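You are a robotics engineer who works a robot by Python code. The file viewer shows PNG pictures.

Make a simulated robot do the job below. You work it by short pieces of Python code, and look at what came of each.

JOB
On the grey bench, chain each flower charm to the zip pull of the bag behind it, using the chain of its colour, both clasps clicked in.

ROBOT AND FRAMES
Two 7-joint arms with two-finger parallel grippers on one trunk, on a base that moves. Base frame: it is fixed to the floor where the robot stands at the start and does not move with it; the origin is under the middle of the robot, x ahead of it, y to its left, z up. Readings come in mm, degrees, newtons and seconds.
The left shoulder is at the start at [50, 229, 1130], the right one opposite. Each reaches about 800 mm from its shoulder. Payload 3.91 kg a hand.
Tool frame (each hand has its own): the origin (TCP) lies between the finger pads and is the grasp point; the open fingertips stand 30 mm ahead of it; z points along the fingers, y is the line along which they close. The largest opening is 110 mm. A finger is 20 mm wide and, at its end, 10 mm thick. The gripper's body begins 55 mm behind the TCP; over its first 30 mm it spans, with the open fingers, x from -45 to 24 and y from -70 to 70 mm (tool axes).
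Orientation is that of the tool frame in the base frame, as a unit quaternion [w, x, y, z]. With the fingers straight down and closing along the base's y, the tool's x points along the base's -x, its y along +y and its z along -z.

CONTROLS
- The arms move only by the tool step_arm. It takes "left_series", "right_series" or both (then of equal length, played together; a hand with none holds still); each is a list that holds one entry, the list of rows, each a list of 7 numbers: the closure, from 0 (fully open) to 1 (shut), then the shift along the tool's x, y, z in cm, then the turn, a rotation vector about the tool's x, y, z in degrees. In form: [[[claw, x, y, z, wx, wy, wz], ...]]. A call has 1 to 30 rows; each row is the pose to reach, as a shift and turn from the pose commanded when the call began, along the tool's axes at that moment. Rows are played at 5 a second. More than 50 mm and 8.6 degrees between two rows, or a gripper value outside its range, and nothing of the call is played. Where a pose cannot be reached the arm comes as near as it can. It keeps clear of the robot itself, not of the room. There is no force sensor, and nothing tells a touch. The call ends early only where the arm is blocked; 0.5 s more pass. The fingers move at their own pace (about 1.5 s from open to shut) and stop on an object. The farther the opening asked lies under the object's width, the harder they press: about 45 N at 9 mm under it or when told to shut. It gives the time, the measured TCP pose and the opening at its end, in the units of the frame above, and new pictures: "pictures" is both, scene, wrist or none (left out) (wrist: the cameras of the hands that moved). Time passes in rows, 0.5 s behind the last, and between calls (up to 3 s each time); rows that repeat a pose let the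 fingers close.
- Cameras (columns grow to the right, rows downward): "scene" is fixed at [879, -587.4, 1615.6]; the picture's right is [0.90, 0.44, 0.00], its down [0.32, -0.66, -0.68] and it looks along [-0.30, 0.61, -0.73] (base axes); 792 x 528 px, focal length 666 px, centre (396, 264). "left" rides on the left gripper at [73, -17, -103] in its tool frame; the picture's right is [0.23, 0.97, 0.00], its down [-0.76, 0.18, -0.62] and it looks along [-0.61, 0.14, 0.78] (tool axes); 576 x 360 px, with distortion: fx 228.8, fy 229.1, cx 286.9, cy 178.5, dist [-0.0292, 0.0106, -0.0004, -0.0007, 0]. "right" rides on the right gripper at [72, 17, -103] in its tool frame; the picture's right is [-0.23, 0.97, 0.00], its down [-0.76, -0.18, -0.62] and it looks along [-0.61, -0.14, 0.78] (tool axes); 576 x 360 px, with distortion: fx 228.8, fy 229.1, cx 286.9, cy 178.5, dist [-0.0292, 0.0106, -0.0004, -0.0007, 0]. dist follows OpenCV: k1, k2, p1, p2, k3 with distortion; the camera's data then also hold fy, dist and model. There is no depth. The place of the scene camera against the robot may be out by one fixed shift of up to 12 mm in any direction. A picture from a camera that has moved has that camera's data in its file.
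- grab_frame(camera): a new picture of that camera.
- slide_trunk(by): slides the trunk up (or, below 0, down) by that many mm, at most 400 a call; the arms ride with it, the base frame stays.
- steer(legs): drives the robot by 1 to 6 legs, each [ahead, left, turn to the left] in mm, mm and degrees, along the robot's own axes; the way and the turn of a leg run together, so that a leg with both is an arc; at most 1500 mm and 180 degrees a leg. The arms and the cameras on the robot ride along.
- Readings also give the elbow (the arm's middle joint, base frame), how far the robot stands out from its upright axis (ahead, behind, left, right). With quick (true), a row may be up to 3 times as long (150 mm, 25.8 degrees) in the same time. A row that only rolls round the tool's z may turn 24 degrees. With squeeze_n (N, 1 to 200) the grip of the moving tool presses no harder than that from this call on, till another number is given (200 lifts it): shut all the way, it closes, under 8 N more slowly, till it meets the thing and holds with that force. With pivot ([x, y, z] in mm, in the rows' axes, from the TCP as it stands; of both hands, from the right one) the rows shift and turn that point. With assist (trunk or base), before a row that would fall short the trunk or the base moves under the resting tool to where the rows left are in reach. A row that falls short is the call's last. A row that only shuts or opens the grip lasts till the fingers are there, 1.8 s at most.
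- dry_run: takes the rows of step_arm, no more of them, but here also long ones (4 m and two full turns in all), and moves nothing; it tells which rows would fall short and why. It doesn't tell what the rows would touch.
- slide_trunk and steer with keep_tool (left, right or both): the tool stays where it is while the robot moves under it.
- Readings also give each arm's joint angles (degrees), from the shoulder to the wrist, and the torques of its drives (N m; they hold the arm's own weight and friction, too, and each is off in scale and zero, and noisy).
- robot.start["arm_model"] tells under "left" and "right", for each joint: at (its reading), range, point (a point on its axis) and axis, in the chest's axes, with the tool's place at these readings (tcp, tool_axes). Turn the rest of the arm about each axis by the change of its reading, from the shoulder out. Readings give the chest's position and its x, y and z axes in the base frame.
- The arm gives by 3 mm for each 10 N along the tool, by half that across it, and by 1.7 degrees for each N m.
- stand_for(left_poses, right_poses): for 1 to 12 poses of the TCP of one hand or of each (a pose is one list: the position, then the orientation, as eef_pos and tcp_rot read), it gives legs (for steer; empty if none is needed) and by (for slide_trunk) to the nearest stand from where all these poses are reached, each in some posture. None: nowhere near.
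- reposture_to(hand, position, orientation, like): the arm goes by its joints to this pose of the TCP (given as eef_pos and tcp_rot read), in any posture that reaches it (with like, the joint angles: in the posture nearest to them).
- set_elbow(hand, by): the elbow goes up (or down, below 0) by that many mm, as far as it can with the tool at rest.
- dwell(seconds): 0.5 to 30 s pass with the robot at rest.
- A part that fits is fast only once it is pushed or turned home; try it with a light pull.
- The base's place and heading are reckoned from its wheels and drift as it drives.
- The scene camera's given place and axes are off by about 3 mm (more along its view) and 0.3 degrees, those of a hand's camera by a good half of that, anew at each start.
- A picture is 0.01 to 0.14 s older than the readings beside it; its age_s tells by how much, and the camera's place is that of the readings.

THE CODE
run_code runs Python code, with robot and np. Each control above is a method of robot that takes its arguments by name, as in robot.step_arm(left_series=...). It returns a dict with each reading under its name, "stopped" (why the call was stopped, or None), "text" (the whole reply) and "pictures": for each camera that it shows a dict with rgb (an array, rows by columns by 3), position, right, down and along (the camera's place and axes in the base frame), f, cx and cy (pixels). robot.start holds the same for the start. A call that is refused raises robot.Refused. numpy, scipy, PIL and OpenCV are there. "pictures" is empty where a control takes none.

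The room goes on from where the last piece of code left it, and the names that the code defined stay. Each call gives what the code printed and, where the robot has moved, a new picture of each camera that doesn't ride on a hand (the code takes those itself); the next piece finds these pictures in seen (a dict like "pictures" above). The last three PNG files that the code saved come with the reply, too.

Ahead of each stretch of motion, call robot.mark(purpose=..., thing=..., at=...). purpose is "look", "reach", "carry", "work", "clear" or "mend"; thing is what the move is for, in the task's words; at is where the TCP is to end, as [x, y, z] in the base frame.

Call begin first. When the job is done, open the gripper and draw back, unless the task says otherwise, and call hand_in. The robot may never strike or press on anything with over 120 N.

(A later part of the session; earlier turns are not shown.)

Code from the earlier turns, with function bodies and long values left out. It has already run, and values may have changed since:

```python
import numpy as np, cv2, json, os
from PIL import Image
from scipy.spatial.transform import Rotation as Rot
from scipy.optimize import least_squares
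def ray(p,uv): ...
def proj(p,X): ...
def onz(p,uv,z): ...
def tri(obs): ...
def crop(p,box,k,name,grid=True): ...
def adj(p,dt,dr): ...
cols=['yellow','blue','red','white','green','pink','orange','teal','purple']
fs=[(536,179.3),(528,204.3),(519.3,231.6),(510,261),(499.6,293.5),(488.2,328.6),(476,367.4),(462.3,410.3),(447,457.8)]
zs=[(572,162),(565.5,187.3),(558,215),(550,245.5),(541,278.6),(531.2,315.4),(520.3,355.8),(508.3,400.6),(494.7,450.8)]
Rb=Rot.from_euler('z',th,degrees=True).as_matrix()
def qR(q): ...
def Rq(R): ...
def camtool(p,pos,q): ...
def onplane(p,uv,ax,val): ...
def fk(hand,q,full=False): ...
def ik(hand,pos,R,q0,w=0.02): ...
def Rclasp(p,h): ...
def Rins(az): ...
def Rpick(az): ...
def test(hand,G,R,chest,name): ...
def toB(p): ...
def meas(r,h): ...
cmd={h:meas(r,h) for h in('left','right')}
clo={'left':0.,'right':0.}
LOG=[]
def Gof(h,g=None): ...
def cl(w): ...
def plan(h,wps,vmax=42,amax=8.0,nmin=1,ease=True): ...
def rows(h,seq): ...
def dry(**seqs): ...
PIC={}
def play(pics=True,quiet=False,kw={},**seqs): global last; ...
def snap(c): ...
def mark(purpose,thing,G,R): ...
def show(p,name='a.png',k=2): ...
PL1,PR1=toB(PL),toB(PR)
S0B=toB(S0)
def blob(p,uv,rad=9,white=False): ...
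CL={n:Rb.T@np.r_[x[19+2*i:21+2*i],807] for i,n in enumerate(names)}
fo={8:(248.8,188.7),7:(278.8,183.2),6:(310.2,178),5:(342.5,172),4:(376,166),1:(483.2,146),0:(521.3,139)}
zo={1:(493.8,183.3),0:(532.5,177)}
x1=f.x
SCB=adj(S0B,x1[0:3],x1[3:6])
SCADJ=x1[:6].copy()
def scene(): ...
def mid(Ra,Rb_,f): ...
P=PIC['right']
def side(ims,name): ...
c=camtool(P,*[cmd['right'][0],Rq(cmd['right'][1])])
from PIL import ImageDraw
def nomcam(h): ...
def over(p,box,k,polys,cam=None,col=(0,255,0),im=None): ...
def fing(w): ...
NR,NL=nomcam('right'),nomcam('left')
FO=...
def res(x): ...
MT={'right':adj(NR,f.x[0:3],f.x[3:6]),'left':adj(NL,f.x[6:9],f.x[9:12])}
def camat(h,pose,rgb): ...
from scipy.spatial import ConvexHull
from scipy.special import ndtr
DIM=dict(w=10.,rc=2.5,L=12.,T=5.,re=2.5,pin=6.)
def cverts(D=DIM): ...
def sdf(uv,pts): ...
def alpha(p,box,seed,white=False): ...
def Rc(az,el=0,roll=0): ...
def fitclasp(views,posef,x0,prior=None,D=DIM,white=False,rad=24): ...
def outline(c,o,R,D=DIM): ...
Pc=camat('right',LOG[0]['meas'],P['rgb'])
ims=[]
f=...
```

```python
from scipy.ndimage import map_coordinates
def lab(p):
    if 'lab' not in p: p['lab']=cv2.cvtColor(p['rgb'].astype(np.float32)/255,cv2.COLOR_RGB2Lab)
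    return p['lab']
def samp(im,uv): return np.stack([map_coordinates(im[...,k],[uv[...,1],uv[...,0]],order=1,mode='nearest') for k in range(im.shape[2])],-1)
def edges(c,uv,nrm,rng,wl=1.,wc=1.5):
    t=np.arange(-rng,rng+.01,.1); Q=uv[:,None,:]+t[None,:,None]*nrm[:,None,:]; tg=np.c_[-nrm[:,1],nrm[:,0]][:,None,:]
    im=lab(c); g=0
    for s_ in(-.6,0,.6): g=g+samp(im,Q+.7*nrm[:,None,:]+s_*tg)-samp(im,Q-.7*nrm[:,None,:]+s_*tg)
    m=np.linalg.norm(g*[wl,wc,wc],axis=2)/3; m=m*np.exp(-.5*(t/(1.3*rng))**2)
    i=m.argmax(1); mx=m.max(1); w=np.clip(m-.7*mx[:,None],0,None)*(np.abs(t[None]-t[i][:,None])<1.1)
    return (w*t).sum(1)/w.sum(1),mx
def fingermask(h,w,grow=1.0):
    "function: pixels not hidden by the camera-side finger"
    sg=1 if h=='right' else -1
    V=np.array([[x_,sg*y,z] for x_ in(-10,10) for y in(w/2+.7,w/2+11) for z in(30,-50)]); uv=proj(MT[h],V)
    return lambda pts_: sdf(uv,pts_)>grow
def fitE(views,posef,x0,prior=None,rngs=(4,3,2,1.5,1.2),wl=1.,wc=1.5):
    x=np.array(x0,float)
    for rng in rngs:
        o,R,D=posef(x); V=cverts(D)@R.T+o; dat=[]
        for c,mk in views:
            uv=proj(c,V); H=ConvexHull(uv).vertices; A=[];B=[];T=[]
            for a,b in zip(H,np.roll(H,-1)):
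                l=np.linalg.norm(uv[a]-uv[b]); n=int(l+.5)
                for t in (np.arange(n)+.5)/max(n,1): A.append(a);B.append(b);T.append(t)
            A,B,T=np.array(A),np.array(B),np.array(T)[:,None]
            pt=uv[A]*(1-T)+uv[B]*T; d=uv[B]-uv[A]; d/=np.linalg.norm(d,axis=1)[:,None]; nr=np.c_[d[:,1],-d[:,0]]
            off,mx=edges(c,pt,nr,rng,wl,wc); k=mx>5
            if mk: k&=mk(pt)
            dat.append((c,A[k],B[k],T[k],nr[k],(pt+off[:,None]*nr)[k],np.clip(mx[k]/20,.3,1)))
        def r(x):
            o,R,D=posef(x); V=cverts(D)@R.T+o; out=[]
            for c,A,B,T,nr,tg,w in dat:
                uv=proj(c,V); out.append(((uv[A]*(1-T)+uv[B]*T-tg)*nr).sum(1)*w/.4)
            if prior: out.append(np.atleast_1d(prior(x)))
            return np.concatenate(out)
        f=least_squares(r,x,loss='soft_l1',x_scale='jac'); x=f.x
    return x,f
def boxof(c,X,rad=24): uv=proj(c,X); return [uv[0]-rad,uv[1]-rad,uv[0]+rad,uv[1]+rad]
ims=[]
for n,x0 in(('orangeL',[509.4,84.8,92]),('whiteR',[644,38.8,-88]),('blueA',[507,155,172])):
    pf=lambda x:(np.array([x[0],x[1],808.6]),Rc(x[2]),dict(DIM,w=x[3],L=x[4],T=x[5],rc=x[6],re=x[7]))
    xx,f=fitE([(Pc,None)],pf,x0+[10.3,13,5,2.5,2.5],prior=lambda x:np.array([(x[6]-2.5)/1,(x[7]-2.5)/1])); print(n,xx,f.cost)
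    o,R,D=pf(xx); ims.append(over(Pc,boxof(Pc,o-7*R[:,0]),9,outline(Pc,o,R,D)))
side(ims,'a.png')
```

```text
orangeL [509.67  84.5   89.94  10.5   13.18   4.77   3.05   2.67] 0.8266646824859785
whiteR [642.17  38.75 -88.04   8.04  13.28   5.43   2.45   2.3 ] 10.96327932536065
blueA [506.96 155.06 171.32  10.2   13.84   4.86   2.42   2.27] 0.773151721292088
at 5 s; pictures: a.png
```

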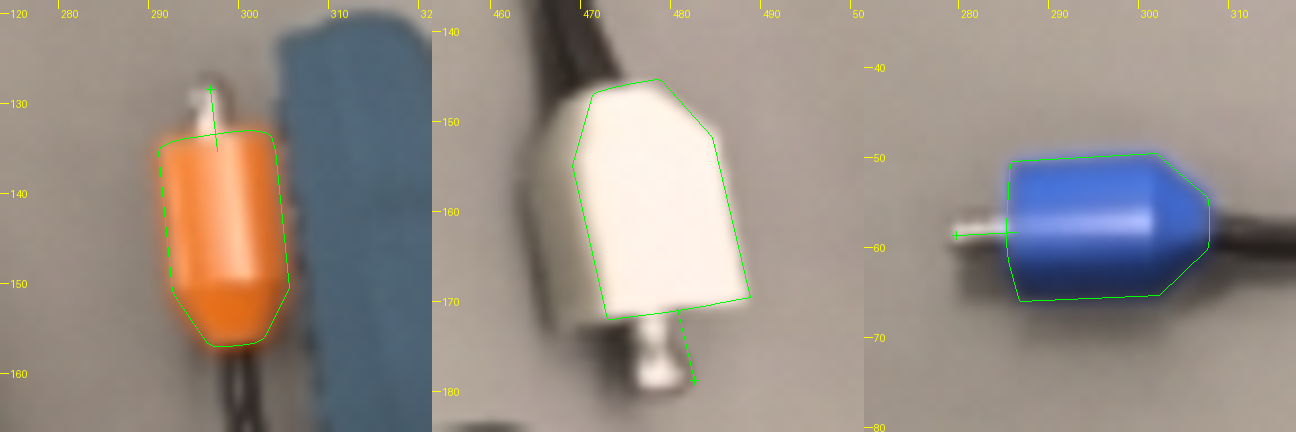

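```python
DIM.update(w=10.2,L=13.3,T=4.8,rc=2.6,re=2.5,pin=6.3)
AZ={n:(90 if n.endswith('L') else -90) for n in CL}; AZ['blueA']=171
# per-view image position of each clasp's front-face centre, from a silhouette fit
def rawpose(h,p):
    N=nomcam(h); R=np.c_[p['right'],p['down'],p['along']]@np.c_[N['right'],N['down'],N['along']].T
    return p['position']-R@N['position'],R
def avgpose(h,pic,m):
    a,Ra=rawpose(h,pic); return (a+m[0])/2, mid(Ra,m[1],.4)
mR=(Rb.T@np.array([546.6,-132.2,1160.5]),Rb.T@qR([0,-.058,.998,0]));mL=(Rb.T@np.array([430.8,149.3,1078.3]),Rb.T@qR([0,-.058,.998,0]))
VW={'S':SCB,'L1':camat('left',avgpose('left',PL1,mL),PL1['rgb']),'R1':camat('right',avgpose('right',PR1,mR),PR1['rgb']),'R2':camat('right',avgpose('right',P,LOG[0]['meas']),P['rgb'])}
OB=[]
for n,X in CL.items():
    if n.startswith('white'): continue
    for k,c in VW.items():
        uv=proj(c,X)
        if k=='R2' and n not in('orangeL','blueA'): continue
        if k in('L1','R1') and not(10<uv[0]<566 and 10<uv[1]<190): continue
        if k=='L1' and n in('greenL','redL','yellowR'): continue
        b=blob(c,uv,18 if k=='R2' else 10); o=onz(c,b,808.6)+Rc(AZ[n])[:,0]*8
        pf=lambda x:(np.array([x[0],x[1],808.6]),Rc(x[2]),DIM)
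        xx,f=fitE([(c,None)],pf,[o[0],o[1],AZ[n]],rngs=(2,1.5,1.2)); o,R,_=pf(xx)
        OB.append((n,k,proj(c,o-8*R[:,0]),xx[2]))
nn=sorted({o[0] for o in OB}); ks=list(VW)
# extra tie points: white barrels' pin balls, blueB front
def res(x):
    C={k:adj(VW[k],x[6*i:6*i+3],x[6*i+3:6*i+6]) for i,k in enumerate(ks)}
    r=[(x[0:3]+SCADJ[:3])/8,(x[3:6]+SCADJ[3:])/.35]+[np.r_[x[6*i:6*i+3]/.7,x[6*i+3:6*i+6]/.14] for i in(1,2,3)]
    for n,k,uv,_ in OB: i=nn.index(n); r.append((proj(C[k],[x[33+2*i],x[34+2*i],x[24]])-uv)/.25)
    uF,vF,zF,pitch,sl,uZ,vZ,zZ=x[25:33]
    for i in range(9):
        X=[uF+sl*(i-4),vF-pitch*(i-4),zF]; r.append((proj(C['S'],X)-fs[i])/.3)
        if i in fo: r.append((proj(C['R1'],X)-fo[i])/.3)
        X=[uZ+sl*(i-4),vZ-pitch*(i-4),zZ]; r.append((proj(C['S'],X)-zs[i])/.3)
        if i in zo: r.append((proj(C['R1'],X)-zo[i])/.4)
    return np.concatenate(r)
f=least_squares(res,np.r_[np.zeros(24),808.6,x1[19:27],np.concatenate([CL[n][:2] for n in nn])],loss='soft_l1'); x2=f.x
print(x2[:24].reshape(4,6),x2[24:33],f.cost,len(f.fun)); print(np.sqrt(np.diag(np.linalg.inv(f.jac.T@f.jac)))[24:33])
for i,n in enumerate(nn): print(n,x2[33+2*i:35+2*i],[round(o[3]) for o in OB if o[0]==n])
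```

```text
[[-1.77  1.98 -2.41  0.12 -0.16 -0.02]
 [-0.12  0.7   0.73 -0.14 -0.13  0.02]
 [ 0.35 -0.02 -0.39  0.09 -0.08  0.02]
 [-0.2  -0.64 -0.11 -0.07  0.02  0.01]] [808.32 748.39 -66.97 898.62  65.58  -0.19 798.27 -67.19 948.16] 28.32905715426957 156
[1.94 1.45 0.92 1.7  0.28 0.13 1.68 1.12 1.72]
blueA [514.43 152.79] [172, 169, 171]
blueB [627.41 148.82] [-107, -95, -37]
greenL [555.79 -70.74] [91, 86]
greenR [ 542.03 -233.13] [-94, -95, -93]
orangeL [509.05  75.25] [92, 89, 90]
orangeR [510.03 -87.59] [-88, -91, -89]
purpleL [640.37 -14.28] [91, 89, 89]
purpleR [ 641.46 -177.3 ] [-90, -89, -90]
redL [667.54 -69.92] [89, 90]
redR [ 667.29 -232.68] [-90, -91, -91]
tealL [ 566.4  -117.97] [92, 90, 86]
tealR [ 565.48 -280.94] [-89, -93, -90]
yellowL [ 587.4  -176.02] [91, 91, 87]
yellowR [ 591.97 -338.04] [-88, -88]
at 5 s; pictures: none, as the robot has not moved
```

```python
pT=np.array([1,0,1])/2**.5; hT=np.array([1,0,-1])/2**.5; C1=np.array([-10,0,30.])
GT=C1+4.8*hT+10.5*pT
cmd['right']=avgpose('right',P,LOG[0]['meas']); c=VW['R2']; ZA=808.3
def tablefit(c,o0,az,mk=None,**k):
    pf=lambda x:(np.array([x[0],x[1],ZA]),Rc(x[2]),DIM)
    xx,f=fitE([(c,mk)],pf,[o0[0],o0[1],az],**k); return pf(xx)[0],xx[2],f.cost
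o,az,cost=tablefit(c,[509.5,84],90); print(o,az,cost)
Rg=Rpick(az+.5)
q=plan('right',[(o+[0,-2,10],Rg,cl(24)),(o+[0,0,1],Rg,cl(24))],vmax=16)
r=play(right=q)
P3=PIC['right']; c3=camat('right',avgpose('right',P3,LOG[-1]['meas']),P3['rgb'])
print(rawpose('right',P3)[0]-cmd['right'][0], r['right_joint torques'])
o3,az3,cost=tablefit(c3,o,az,fingermask('right',24)); print(o3,az3,cost)
over(c3,boxof(c3,o3,40),9,outline(c3,o3,Rc(az3))).save('a.png'); show(P3,'b.png')
```

```text
[509.4   84.23 808.3 ] 89.70189991377701 1.941258236017733
#1 right t=6.4 G=[509.4   84.23 809.3 ] err=[ 1.71 -1.44 -0.68] rot=[ 0.07  0.05 -0.09] w=23.6 q=[  72   17 -100   98 -103   34   -9] elb=[ 467. -365. 1033.] chz=1128.8
[ 0.31 -1.2  -0.76] [12.63, -0.22, 6.26, 2.8, 0.07, -0.6, 0.06]
[509.27  83.03 808.3 ] 90.18815699688706 1.6255608257048562
at 6 s; pictures: scene, a.png, b.png
```

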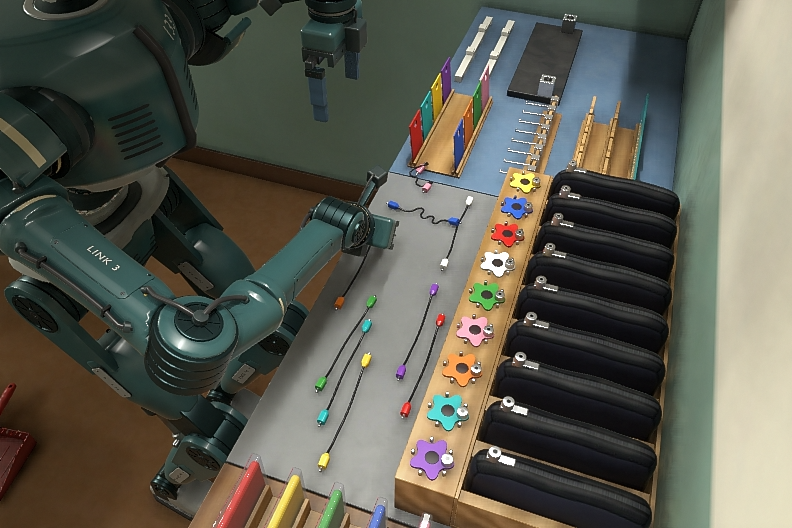

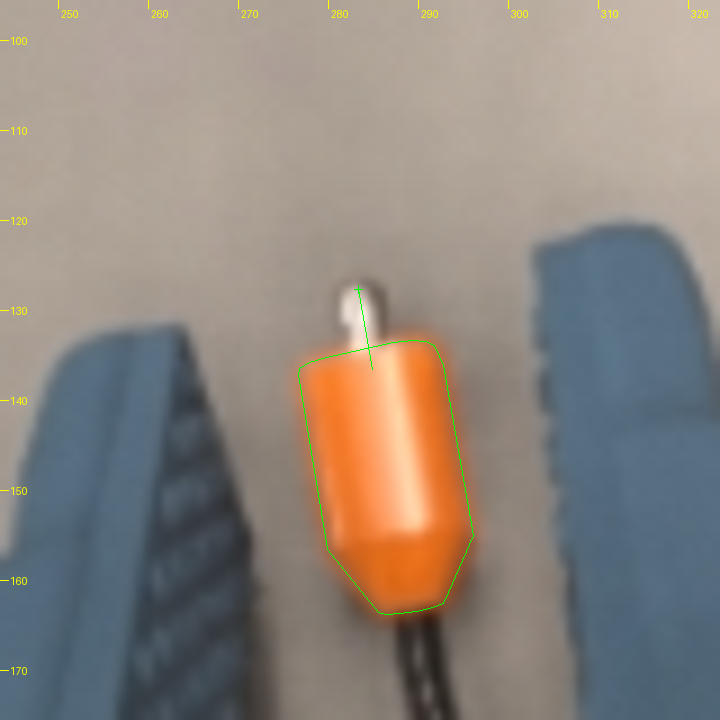

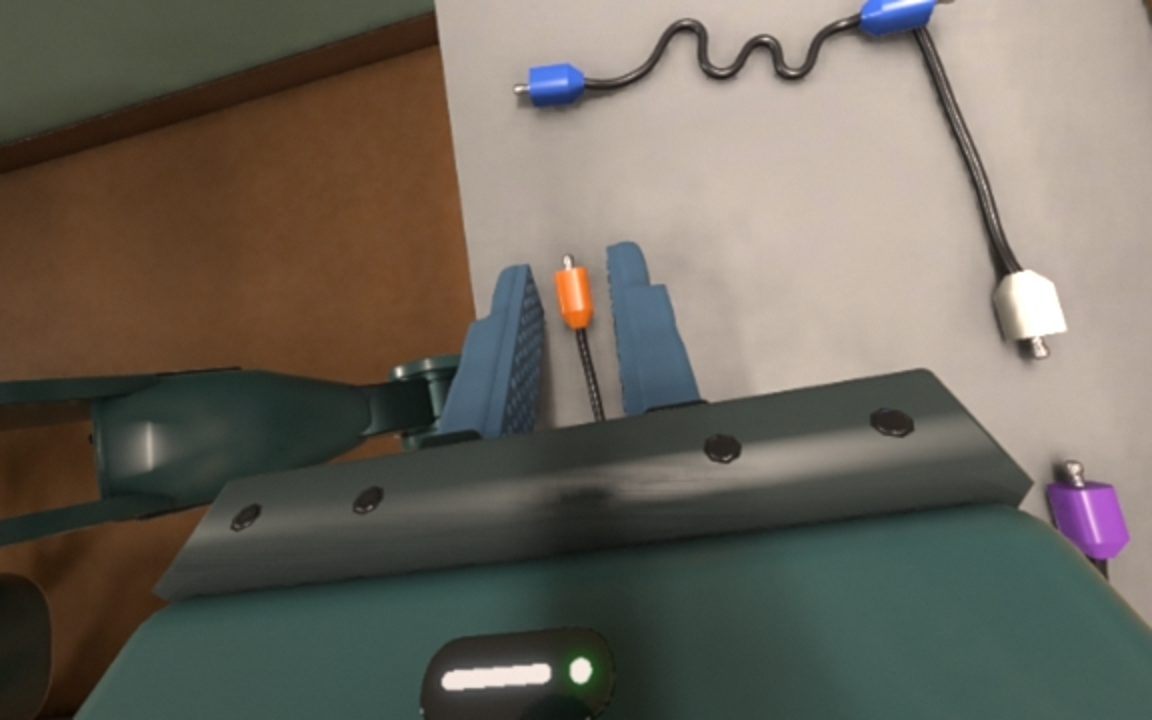

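```python
MAP={n:x2[33+2*i:35+2*i] for i,n in enumerate(nn)}
uvs={}
for n,az_ in(('orangeL',90),('blueA',171),('purpleL',90)):
    X=np.r_[MAP[n],ZA]; b=blob(c3,proj(c3,X),24); o_=onz(c3,b,ZA)+Rc(az_)[:,0]*8
    o_,az_,cost=tablefit(c3,o_,az_); uvs[n]=proj(c3,o_-8*Rc(az_)[:,0]); print(n,o_-8*Rc(az_)[:,0],MAP[n],az_,cost)
f=least_squares(lambda x:np.concatenate([proj(adj(c3,x[:3],[0,0,x[3]]),np.r_[MAP[n],ZA])-uvs[n] for n in uvs]),np.zeros(4)); print(f.x,f.fun)
# two close views of white + blue
c2=VW['R2']
for nm,a,b in(('white ball',(478.3,178.2),(520,174.5)),):
    print(tri([(c2,a),(c3,b)]))
side([crop(P3,(490,125,545,190),8,None),crop(P3,(515,222,570,287),8,None)],'a.png')
```

```text
orangeL [509.29  75.03 808.3 ] [509.05  75.25] 90.18948914677023 1.625622067490066
blueA [514.75 151.94 808.3 ] [514.43 152.79] 170.65146403826142 4.001086345144409
purpleL [639.4  -13.35 808.3 ] [640.37 -14.28] 90.89369920420653 25.521657558694663
[-0.16 -0.3   1.54 -0.04] [ 0.1  -0.17 -0.11  0.11  0.01  0.06]
(array([640.67,  33.24, 806.94]), [0.0, 0.0])
at 6 s; pictures: a.png
```

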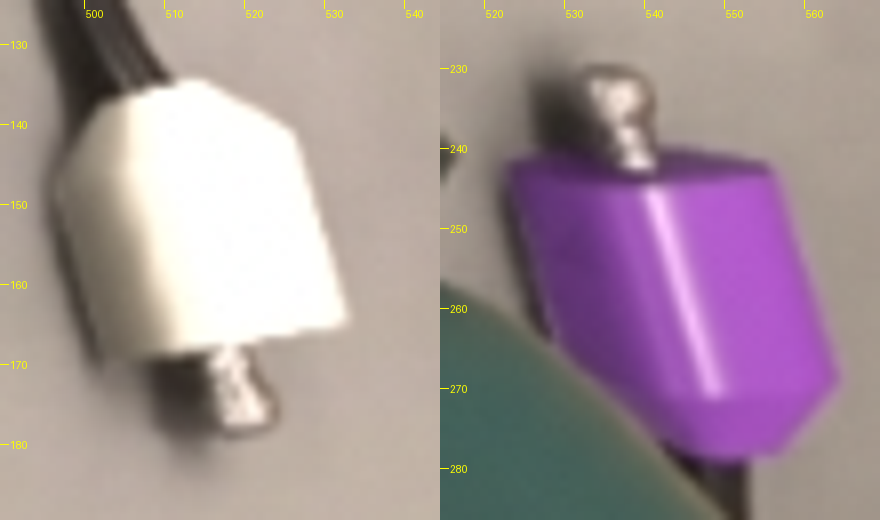

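```python
ZA=806.9
G=Gof('right')+[-.8,0,-1.4]; Rg=cmd['right'][1]
q=[(G-Rg@GT,Rg,cl(24)),(G-Rg@GT,Rg,1.0)]
r=play(right=q)
P4=PIC['right']; print(rawpose('right',P4)[0]-cmd['right'][0], r['right_joint torques'])
def handcam(h): return dict(MT[h],rgb=PIC[h]['rgb'])
RH=np.c_[pT,np.cross(hT,pT),hT]
def inhand(h,w,x0=(0,0,0,0),free_y=True):
    c=handcam(h)
    pf=lambda x:(GT+x[0]*pT+np.array([0,x[1],0])+x[3]*hT,RH@Rc(0,x[2]),DIM)
    xx,f=fitE([(c,fingermask(h,w))],pf,x0,prior=lambda x:np.array([x[1]/.15,x[2]/3,x[3]/1.]),rngs=(3,2,1.5,1.2)); o,R,_=pf(xx)
    return xx,f.cost,over(c,boxof(c,GT,36),10,outline(c,o,R))
xx,cost,im=inhand('right',10); print(xx,cost); im.save('a.png')
```

```text
#2 right t=7.3 G=[508.6   84.23 807.9 ] err=[ 2.2  -0.7  -0.98] rot=[ 0.07  0.05 -0.09] w=9.6 q=[  72   17 -100   99 -104   34   -8] elb=[ 467. -365. 1033.] chz=1128.7
[ 0.72 -1.34 -0.17] [12.31, -0.49, 6.25, 2.27, 0.17, -0.65, -0.05]
[ 0.52 -0.19  0.64  0.64] 2.7472732183163053
at 7 s; pictures: scene, a.png
```

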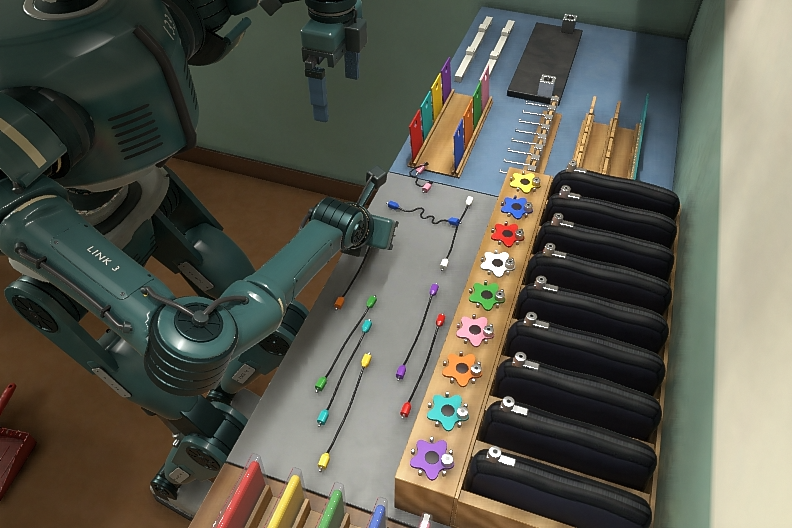

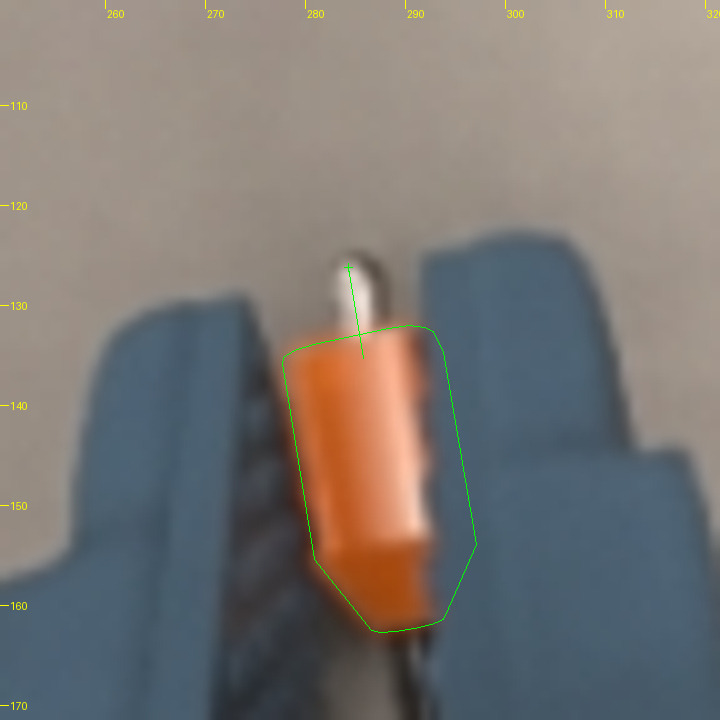

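```python
SP=dict(uF=748.0,vF=-67.0,zF=897.5,pitch=65.58,sl=-.19,uZ=798.0,vZ=-67.1,zZ=947.2)
def sockF(i): return np.array([SP['uF']+SP['sl']*(i-4),SP['vF']-SP['pitch']*(i-4),SP['zF']])
def sockZ(i): return np.array([SP['uZ']+SP['sl']*(i-4),SP['vZ']-SP['pitch']*(i-4),SP['zZ']])
i=cols.index('orange'); S=sockF(i); RI=Rins(0); G0=Gof('right'); Rg=cmd['right'][1]
wp=[(G0+[0,-6,25],Rg,1),([520,-10,930],mid(Rg,RI,.15),1),([570,-110,990],mid(Rg,RI,.55),1),([670,S[1],972],RI,1),(S+[-14,0,32],RI,1),(S+[0,0,16],RI,1)]
q=plan('right',wp,vmax=36); d=robot.dry_run(right_series=[rows('right',q)]); print(len(q),d['text'])
if 'every row is in reach' in d['text']:
    mark("carry","orange clasp to the orange flower's socket",S,RI)
    r=play(right=q); P=PIC['right']; print(rawpose('right',P)[0]-cmd['right'][0])
    xx,cost,im=inhand('right',10); print(xx,cost); im.save('a.png'); show(P,'b.png')
```

```text
22 every row is in reach
#3 right t=12.2 G=[ 747.62 -198.16  913.5 ] err=[ 1.9  -0.76 -2.74] rot=[-0.07 -0.22 -0.33] w=9.6 q=[ 100   32 -114  100 -133   58  -93] elb=[ 451. -448. 1170.] chz=1128.9
[ 1.98 -1.72 -1.4 ]
[-0.22  0.09 -1.96  2.12] 8.50181876677234
at 13 s; pictures: scene, a.png, b.png
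```

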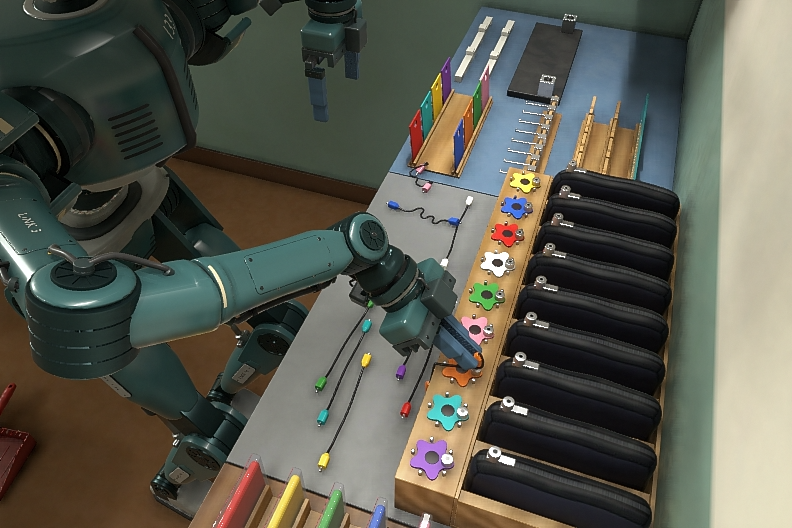

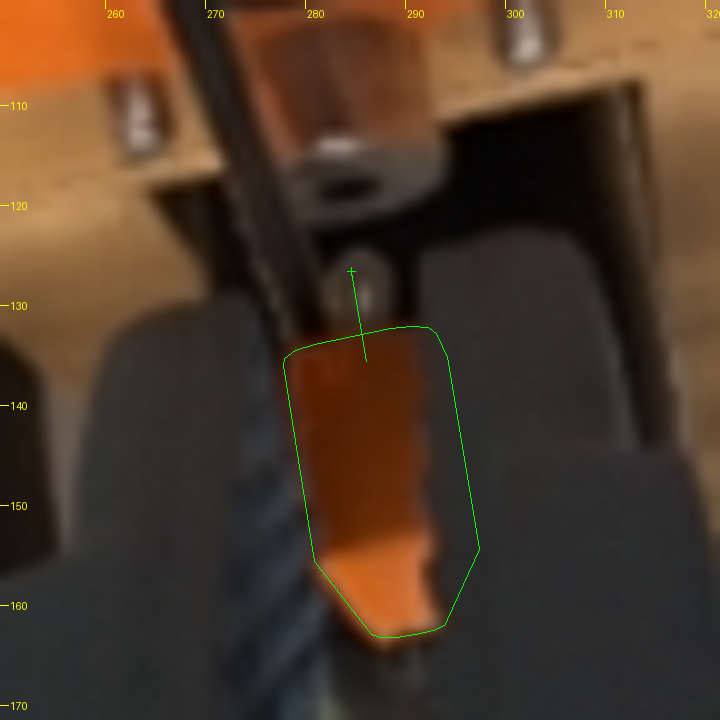

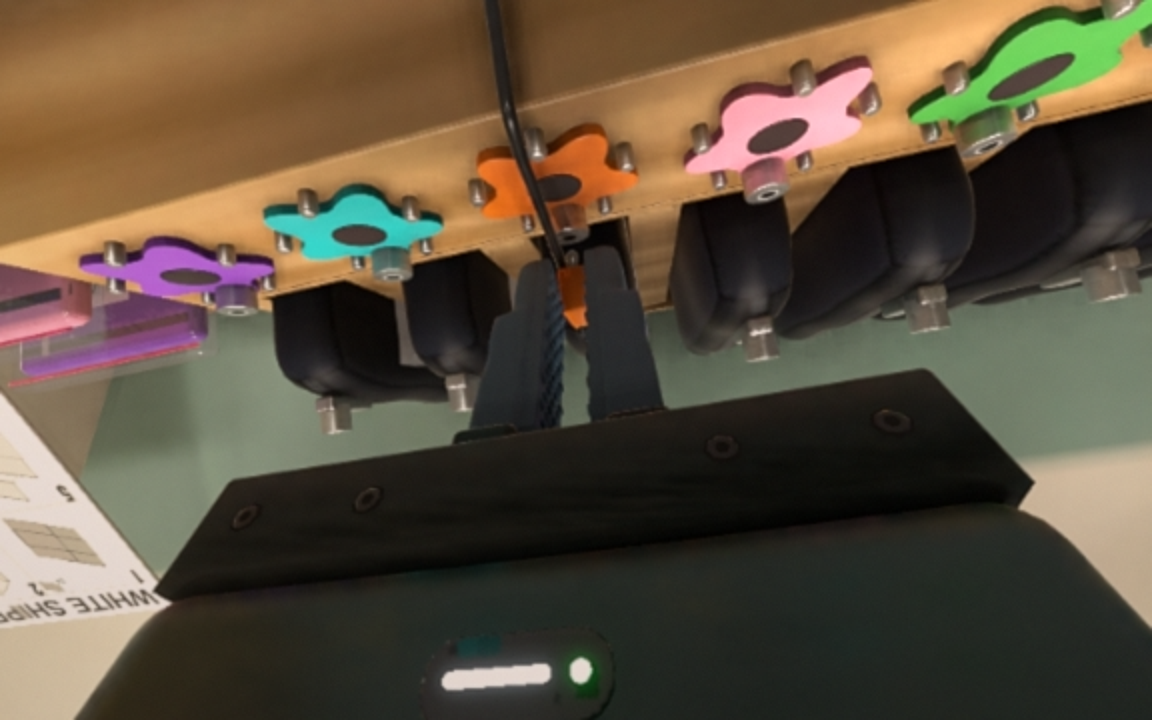

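```python
def circ(X,r_,n=25): a=np.linspace(0,2*np.pi,n); return np.c_[X[0]+r_*np.cos(a),X[1]+r_*np.sin(a),np.full(n,X[2])]
def sheet(ims,name,nc=5):
    w=max(i.width for i in ims);h=max(i.height for i in ims);o=Image.new('RGB',(w*min(nc,len(ims)),h*((len(ims)+nc-1)//nc)))
    for k,im in enumerate(ims):o.paste(im,(w*(k%nc),h*(k//nc)))
    o.save(name)
c4=camat('right',avgpose('right',P,LOG[-1]['meas']),P['rgb'])
ims=[over(c4,boxof(c4,sockF(j)-[0,0,3],17),9,[circ(sockF(j),6),sockF(j)[None]]) for j in(8,7,6,5,4)]+[over(c4,boxof(c4,sockZ(j)-[0,0,5],17),9,[circ(sockZ(j),6),sockZ(j)[None]]) for j in(8,7,5,4,3)]
sheet(ims,'a.png'); print([proj(c4,sockF(j)) for j in(8,7,6,5,4)])
Sc=scene(); crop(Sc,(410,320,510,400),10,'b.png')
```

```text
[array([115.79, 153.21]), array([194.61, 135.16]), array([284.53, 114.9 ]), array([385.77,  92.69]), array([498.6 ,  68.12])]
at 16 s; pictures: a.png, b.png
```

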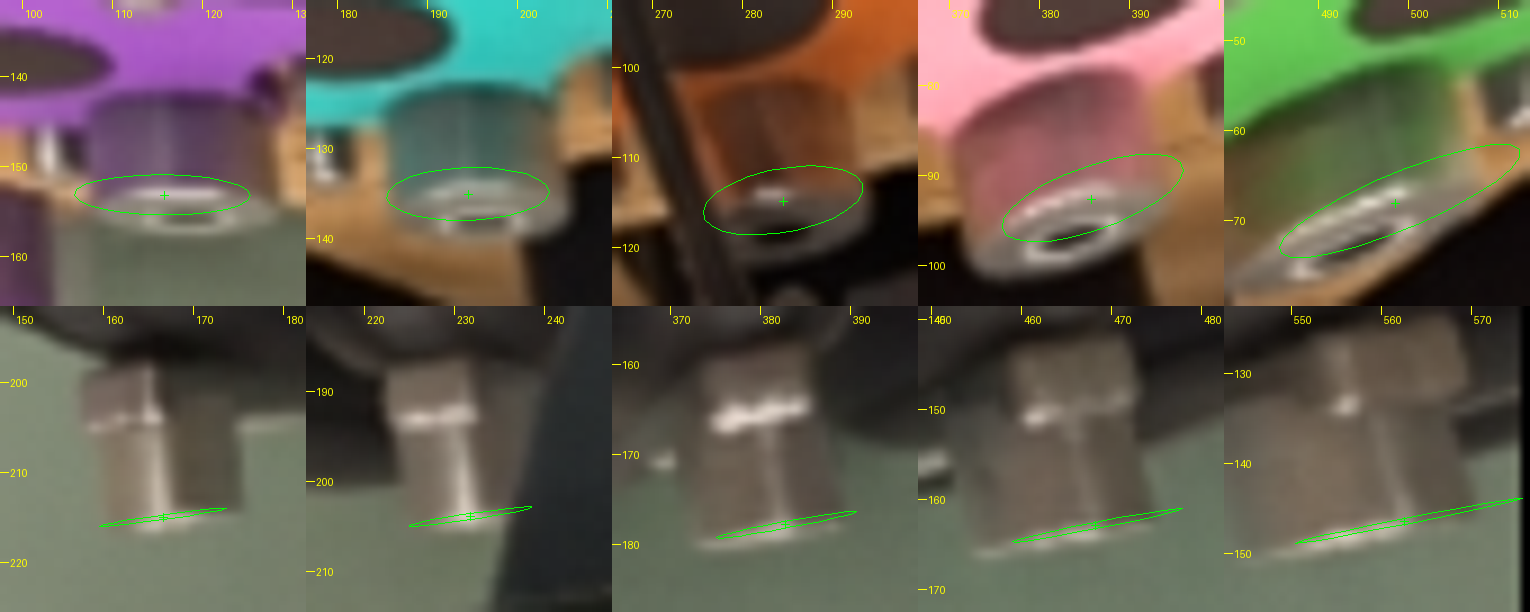

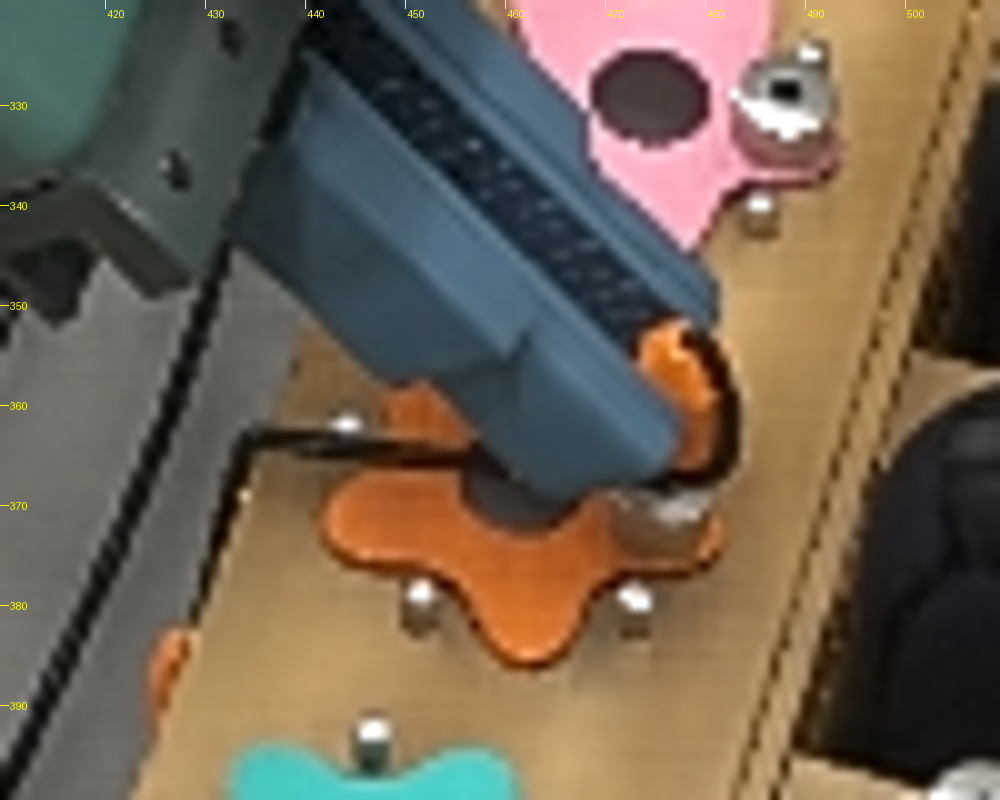

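```python
fh={8:(118.4,155.3),7:(195.7,137.4),6:(284.7,118.3),5:(383.3,96.9),4:(493.7,72.6)}
zh={8:(167.5,215.3),7:(231.8,204.6),5:(381.3,178.6),4:(464.5,163.8),3:(557.5,147.5)}
def pnp(h,pose0,fh,zh,free=False):
    def pose(x): R=Rot.from_rotvec(np.radians(x[3:6])).as_matrix()@pose0[1]; return pose0[0]+pose0[1]@GT+x[:3]-R@GT,R
    def r(x):
        c=camat(h,pose(x),None); dz=x[6:9]
        return np.concatenate([x[:3]/4,x[3:6]/.2,dz/(1.5 if free else .01)]+[(proj(c,sockF(j))-uv)/.3 for j,uv in fh.items()]+[(proj(c,sockZ(j)+dz)-uv)/.4 for j,uv in zh.items()])
    f=least_squares(r,np.zeros(9),loss='soft_l1'); return f,pose(f.x)
f,po=pnp('right',cmd['right'],fh,zh,True); print(f.x,f.cost,np.sqrt(np.diag(np.linalg.inv(f.jac.T@f.jac)))); print(f.fun[9:].reshape(-1,2)*.3)
print('G-socket',po[0]+po[1]@GT-sockF(6))
# pin ball in tool frame at h=0
def onh(c,uv,hh=0): o,d=ray(c,uv); return o+d*((GT+hh*hT-o)@hT)/(d@hT)
B=onh(MT['right'],(285.6,128.3)); print('ball',RH.T@(B-GT), po[0]+po[1]@B-sockF(6))
Bw=cmd['right'][0]+cmd['right'][1]@B
print(proj(Sc,[Bw+[0,0,22],sockF(6)]))
```

```text
[-0.95 -0.57 -2.89 -0.02 -0.   -0.13 -0.41 -0.11 -0.84] 5.120816940794207 [0.18 0.18 0.14 0.06 0.2  0.1  0.37 0.25 0.28]
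[[-0.11  0.1 ]
 [ 0.32  0.37]
 [-0.3  -0.25]
 [ 0.26 -0.43]
 [-0.11  0.11]
 [-0.04  0.02]
 [ 0.09 -0.21]
 [-0.28 -0.03]
 [ 0.36  0.04]
 [-0.06  0.16]]
G-socket [-0.95 -0.57 13.11]
ball [ 5.53 -0.33  0.  ] [-0.95 -0.24  7.58]
[[478.82 351.33]
 [476.31 366.46]]
at 16 s; pictures: none, as the robot has not moved
```

```python
SP['uZ']-=.4;SP['vZ']-=.1;SP['zZ']-=.8
def r_(x):
    c=adj(S0B,x[:3],x[3:6]); return np.concatenate([(x[:3]-SCADJ[:3])/3,(x[3:]-SCADJ[3:])/.2]+[(proj(c,sockF(j))-fs[j])/.25 for j in range(9)]+[(proj(c,sockZ(j))-zs[j])/.25 for j in range(9)])
f=least_squares(r_,SCADJ.copy()); print(f.x,f.cost); SCADJ=f.x.copy()
Sc=scene(); o=po[0]+po[1]@(GT+.5*pT); R=po[1]@RH
F3=[X@po[1].T+po[0] for X in fing(11)]
side([over(Sc,(462,343,492,378),20,outline(Sc,o,R)+[circ(sockF(6),6)]+F3),crop(Sc,(462,343,492,378),20,None)],'a.png')
```

```text
[ -0.16  -0.24 -13.41   0.4   -0.31  -0.4 ] 8.35981027548405
at 16 s; pictures: a.png
```

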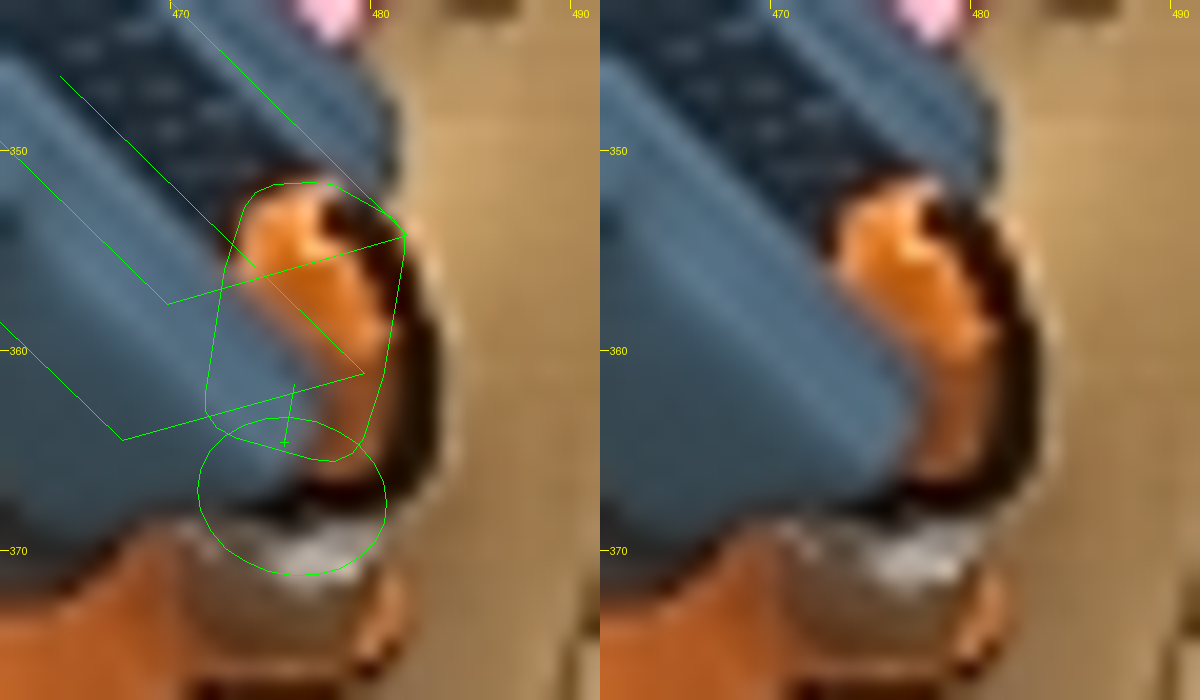

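```python
cmd['right']=(po[0].copy(),cmd['right'][1])
def nudge(h,ds,c=None,**k):
    G=Gof(h);R=cmd[h][1]; cs=[clo[h] if c is None else c]*len(ds) if not isinstance(c,list) else c
    return play(**{h:[(G+np.array(d,float)-R@GT,R,cc) for d,cc in zip(ds,cs)]},**k)
mark("work","press the orange clasp into the flower's socket",sockF(6),RI)
r=nudge('right',[[.5,.3,-3],[.5,.3,-6.5],[.5,.3,-9.5]]); print(r['right_joint torques'],LOG[-2]['tq'])
P=PIC['right']; print(rawpose('right',P)[0]-cmd['right'][0])
def gain(p,g=1.8): return dict(p,rgb=(255*(p['rgb']/255.)**(1/g)).astype(np.uint8))
side([crop(gain(P),(255,100,315,170),10,None),crop(scene(),(455,340,495,385),15,None)],'a.png')
```

```text
#4 right t=16.7 G=[ 747.16 -198.37  901.11] err=[ 2.8  -0.2   4.35] rot=[ 0.02 -0.48 -0.29] w=9.6 q=[  99   32 -115   99 -134   58  -92] elb=[ 450. -446. 1166.] chz=1129.0
[12.24, 0.57, 5.32, -0.12, -0.28, 0.02, 0.05] [13.97, 1.08, 6.24, -0.45, -0.56, -0.1, -0.04]
[2.82 0.33 4.31]
at 17 s; pictures: scene, a.png
```

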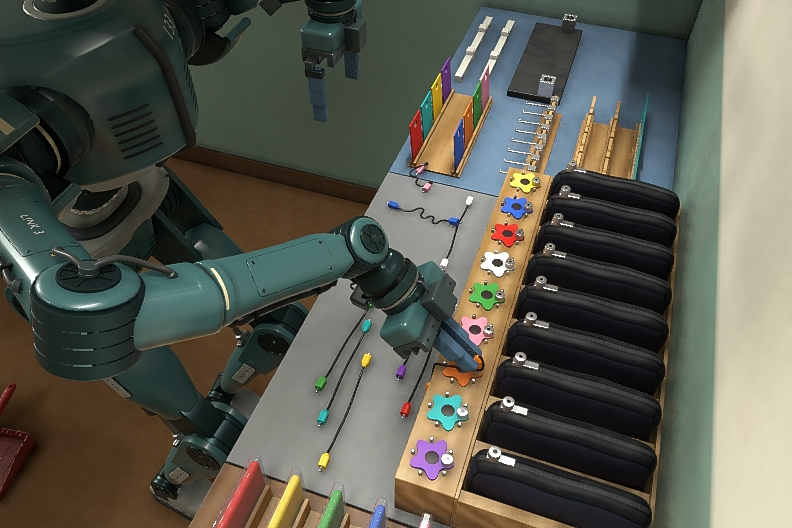

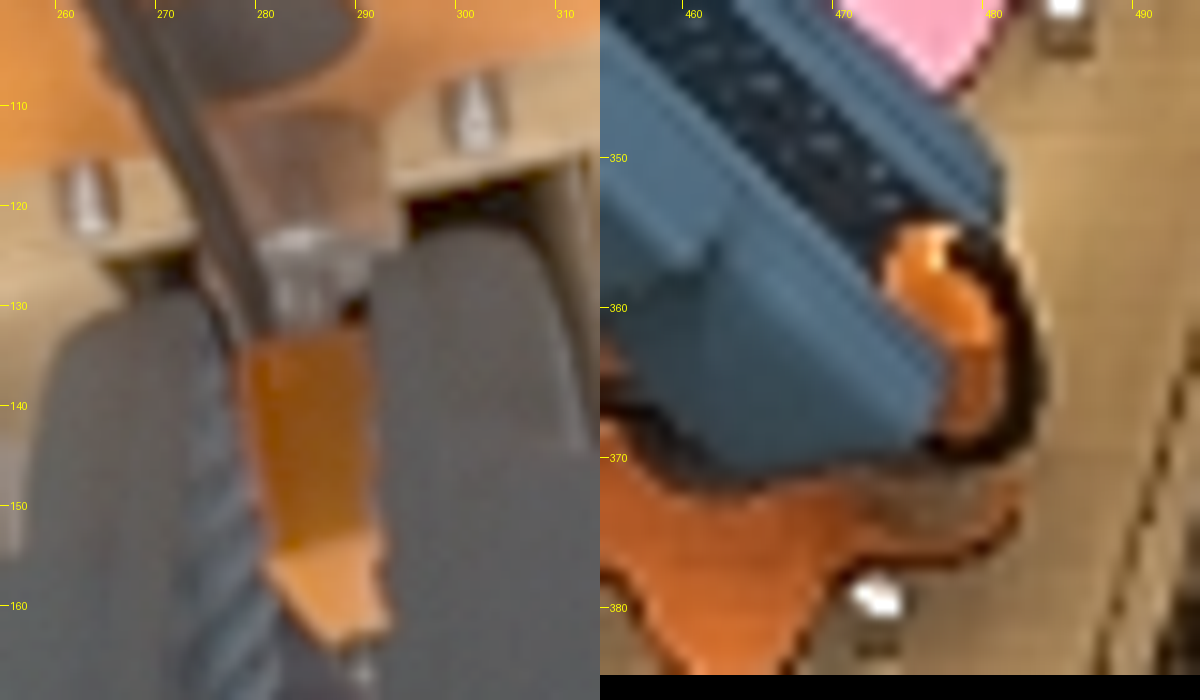

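```python
def track(cA,cB,X,nrm=None,rad=9,search=5):
    "where the patch round 3D point X in view cA lies in view cB (warped by a plane through X)"
    uA=proj(cA,X); uB=proj(cB,X)
    if nrm is None: nrm=cA['position']-X; nrm/=np.linalg.norm(nrm)
    e1=np.cross(nrm,[0,0,1.]) if abs(nrm[2])<.9 else np.array([1.,0,0]); e1/=np.linalg.norm(e1); e2=np.cross(nrm,e1)
    JA=np.c_[proj(cA,X+e1)-uA,proj(cA,X+e2)-uA]; JB=np.c_[proj(cB,X+e1)-uB,proj(cB,X+e2)-uB]; M=JA@np.linalg.inv(JB)
    g=np.stack(np.meshgrid(np.arange(-rad,rad+1),np.arange(-rad,rad+1)),-1).astype(float)
    T=samp(lab(cA),uA+g@M.T); T=T-T.mean((0,1)); T/=np.linalg.norm(T)
    def sc(d): W=samp(lab(cB),uB+d+g); W=W-W.mean((0,1)); return -(W*T).sum()/np.linalg.norm(W)
    best=min(((sc(np.array([a,b])),a,b) for a in range(-search,search+1) for b in range(-search,search+1)))
    from scipy.optimize import minimize
    o=minimize(sc,np.array(best[1:],float),method='Nelder-Mead',options=dict(xatol=.02,fatol=1e-5,initial_simplex=np.array(best[1:],float)+np.array([[0,0],[.5,0],[0,.5]])))
    return uB+o.x,-o.fun
cA=camat('right',po,LOG[3]['pic']['rgb']); REF={'F':cA}
def relpnp(h,cA,pose0,rgb,pts,verbose=False,search=6):
    cB=camat(h,pose0,rgb); ob=[]
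    for X in pts:
        a,b=proj(cA,X),proj(cB,X)
        if min(a[0],b[0],a[1],b[1])<12 or max(a[0],b[0])>564: continue
        uv,sc=track(cA,cB,X,search=search)
        if sc>.8: ob.append((X,uv))
    def pose(x): R=Rot.from_rotvec(np.radians(x[3:6])).as_matrix()@pose0[1]; return pose0[0]+pose0[1]@GT+x[:3]-R@GT,R
    f=least_squares(lambda x:np.concatenate([x[:3]/5,x[3:]/.4]+[(proj(camat(h,pose(x),None),X)-uv)/.2 for X,uv in ob]),np.zeros(6),loss='soft_l1')
    if verbose: print(len(ob),'pts',f.x,'rms',np.sqrt(np.mean(f.fun[6:]**2))*.2)
    return pose(f.x)
pts=[sockF(j)-[0,0,3] for j in(8,7,5,4)]+[sockZ(j)-[0,0,6] for j in(8,5,4,3)]+[sockF(j)+[-18,0,-10] for j in(8,7,5,4)]
p2=relpnp('right',cA,(cmd['right'][0]+[0,0,3],cmd['right'][1]),P['rgb'],pts,True)
print(p2[0]+p2[1]@GT-sockF(6), p2[0]+p2[1]@B-sockF(6))
cB=camat('right',p2,P['rgb'])
side([over(gain(cB),(268,110,302,142),18,[circ(sockF(6),6),circ(sockF(6),2)]),crop(gain(P),(268,110,302,142),18,None)],'a.png')
```

```text
12 pts [ 0.14  0.74  0.35 -0.02 -0.31 -0.18] rms 0.3690261035634925
[-0.32  0.53  6.95] [-0.29  0.86  1.43]
at 17 s; pictures: a.png
```

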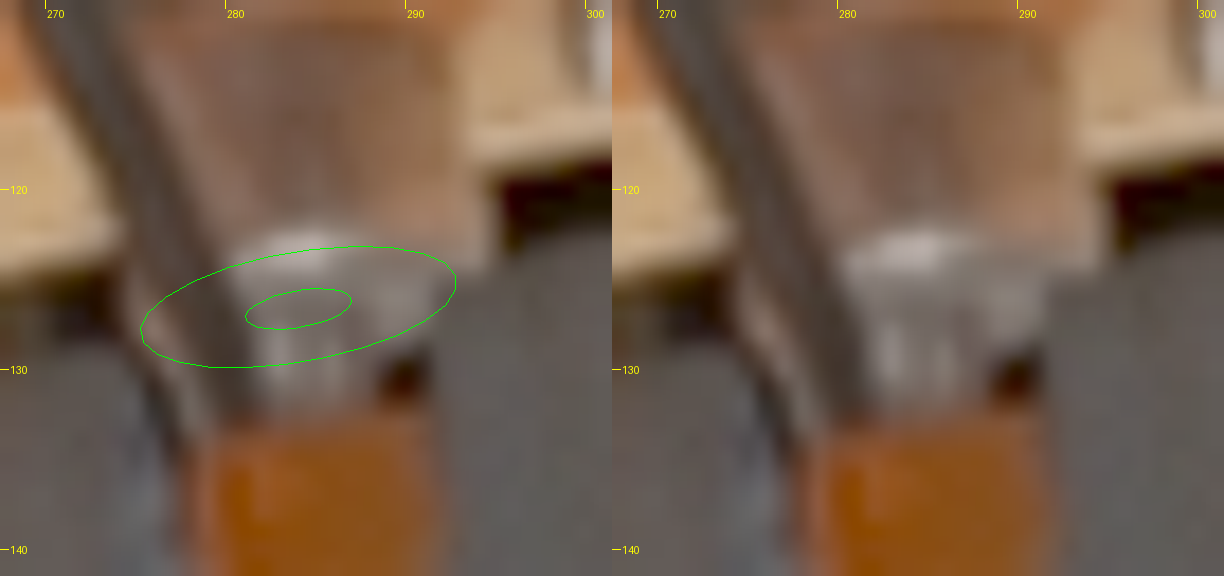

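```python
r=nudge('right',[[0,-.7,-1],[0,-.7,-3],[0,-.7,-5]]); print(r['right_joint torques'])
P=PIC['right']; print(rawpose('right',P)[0]-cmd['right'][0])
p2=relpnp('right',cA,(cmd['right'][0]+[0,0,3],cmd['right'][1]),P['rgb'],pts,True,8)
print(p2[0]+p2[1]@GT-sockF(6), p2[0]+p2[1]@B-sockF(6))
side([crop(gain(P),(255,100,315,170),10,None),crop(scene(),(455,340,495,385),15,None)],'a.png')
```

```text
#5 right t=21.6 G=[ 747.16 -199.07  896.11] err=[2.99 0.38 5.35] rot=[ 0.17 -0.85 -0.09] w=9.6 q=[  99   32 -115   99 -135   58  -92] elb=[ 452. -444. 1165.] chz=1129.0
[10.15, 0.27, 3.56, -0.64, 0.21, 0.15, 0.09]
[1.88 0.53 6.43]
11 pts [ 0.21  1.4   3.03  0.13 -0.65 -0.04] rms 0.48140836426458194
[-0.25  0.48  4.63] [-0.19  0.83 -0.89]
at 23 s; pictures: scene, a.png
```

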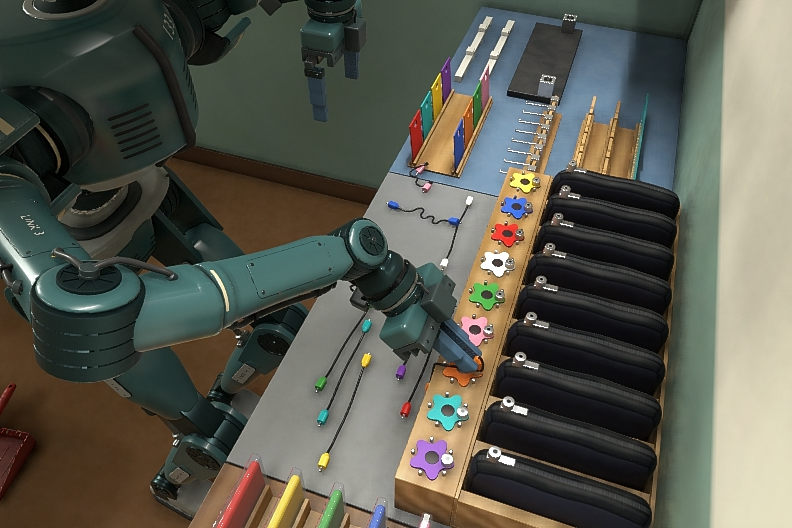

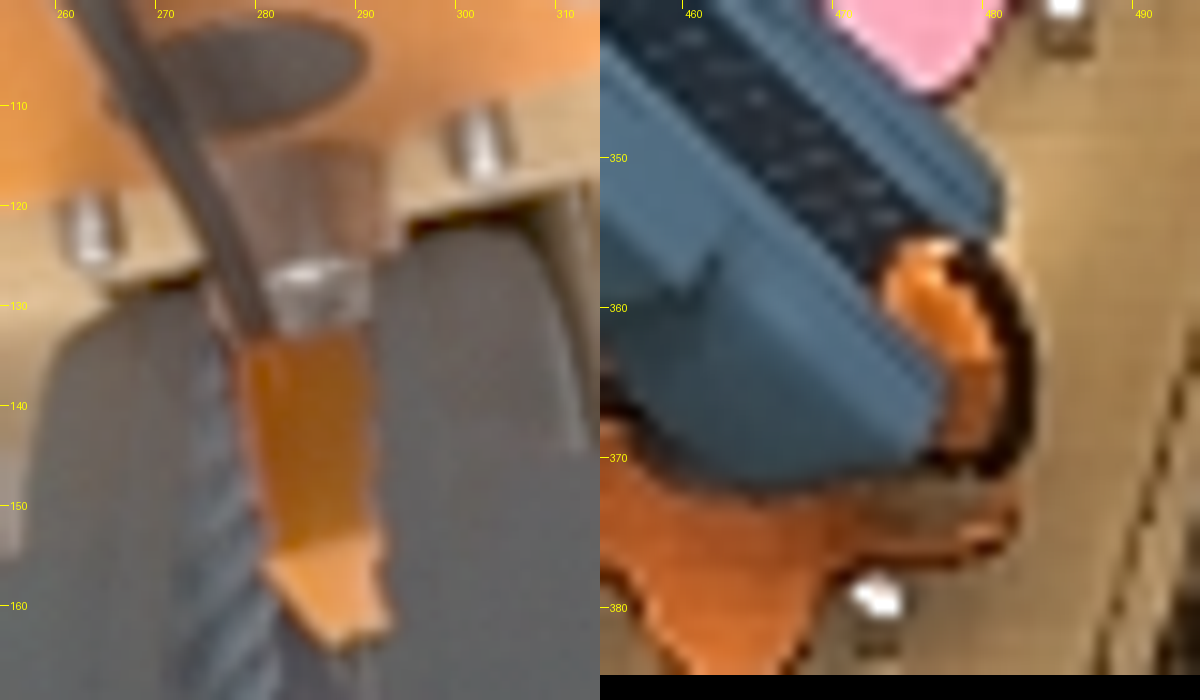

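```python
G=Gof('right'); Gn=np.array([G[0]+.1,G[1]+.9,902.6])
q=plan('right',[(Gn,RI,1)],vmax=4)+[(Gn-Rins(a)@GT,Rins(a),1) for a in(-4,-11,-19,-27,-35,-43,-49,-52)]
d=robot.dry_run(right_series=[rows('right',q)]); print(d['text'])
if 'every row is in reach' in d['text']:
    mark("mend","orange chain out from under its clasp",Gn,Rins(-52))
    r=play(right=q); P=PIC['right']; print(r['right_joint torques'],rawpose('right',P)[0]-cmd['right'][0])
    side([crop(gain(P),(255,100,315,170),10,None),crop(scene(),(440,335,500,395),11,None)],'a.png'); show(P,'b.png')
```

```text
every row is in reach
#6 right t=29.3 G=[ 747.26 -198.17  902.6 ] err=[ 2.24 -1.89  3.06] rot=[-0.07  0.08  0.01] w=9.6 q=[  93    7 -109   70 -121   94  -63] elb=[ 491. -317. 1140.] chz=1128.9
[16.54, 1.05, 5.09, -0.34, -0.61, 0.36, -0.02] [ 2.73 -1.38  3.24]
at 30 s; pictures: scene, a.png, b.png
```

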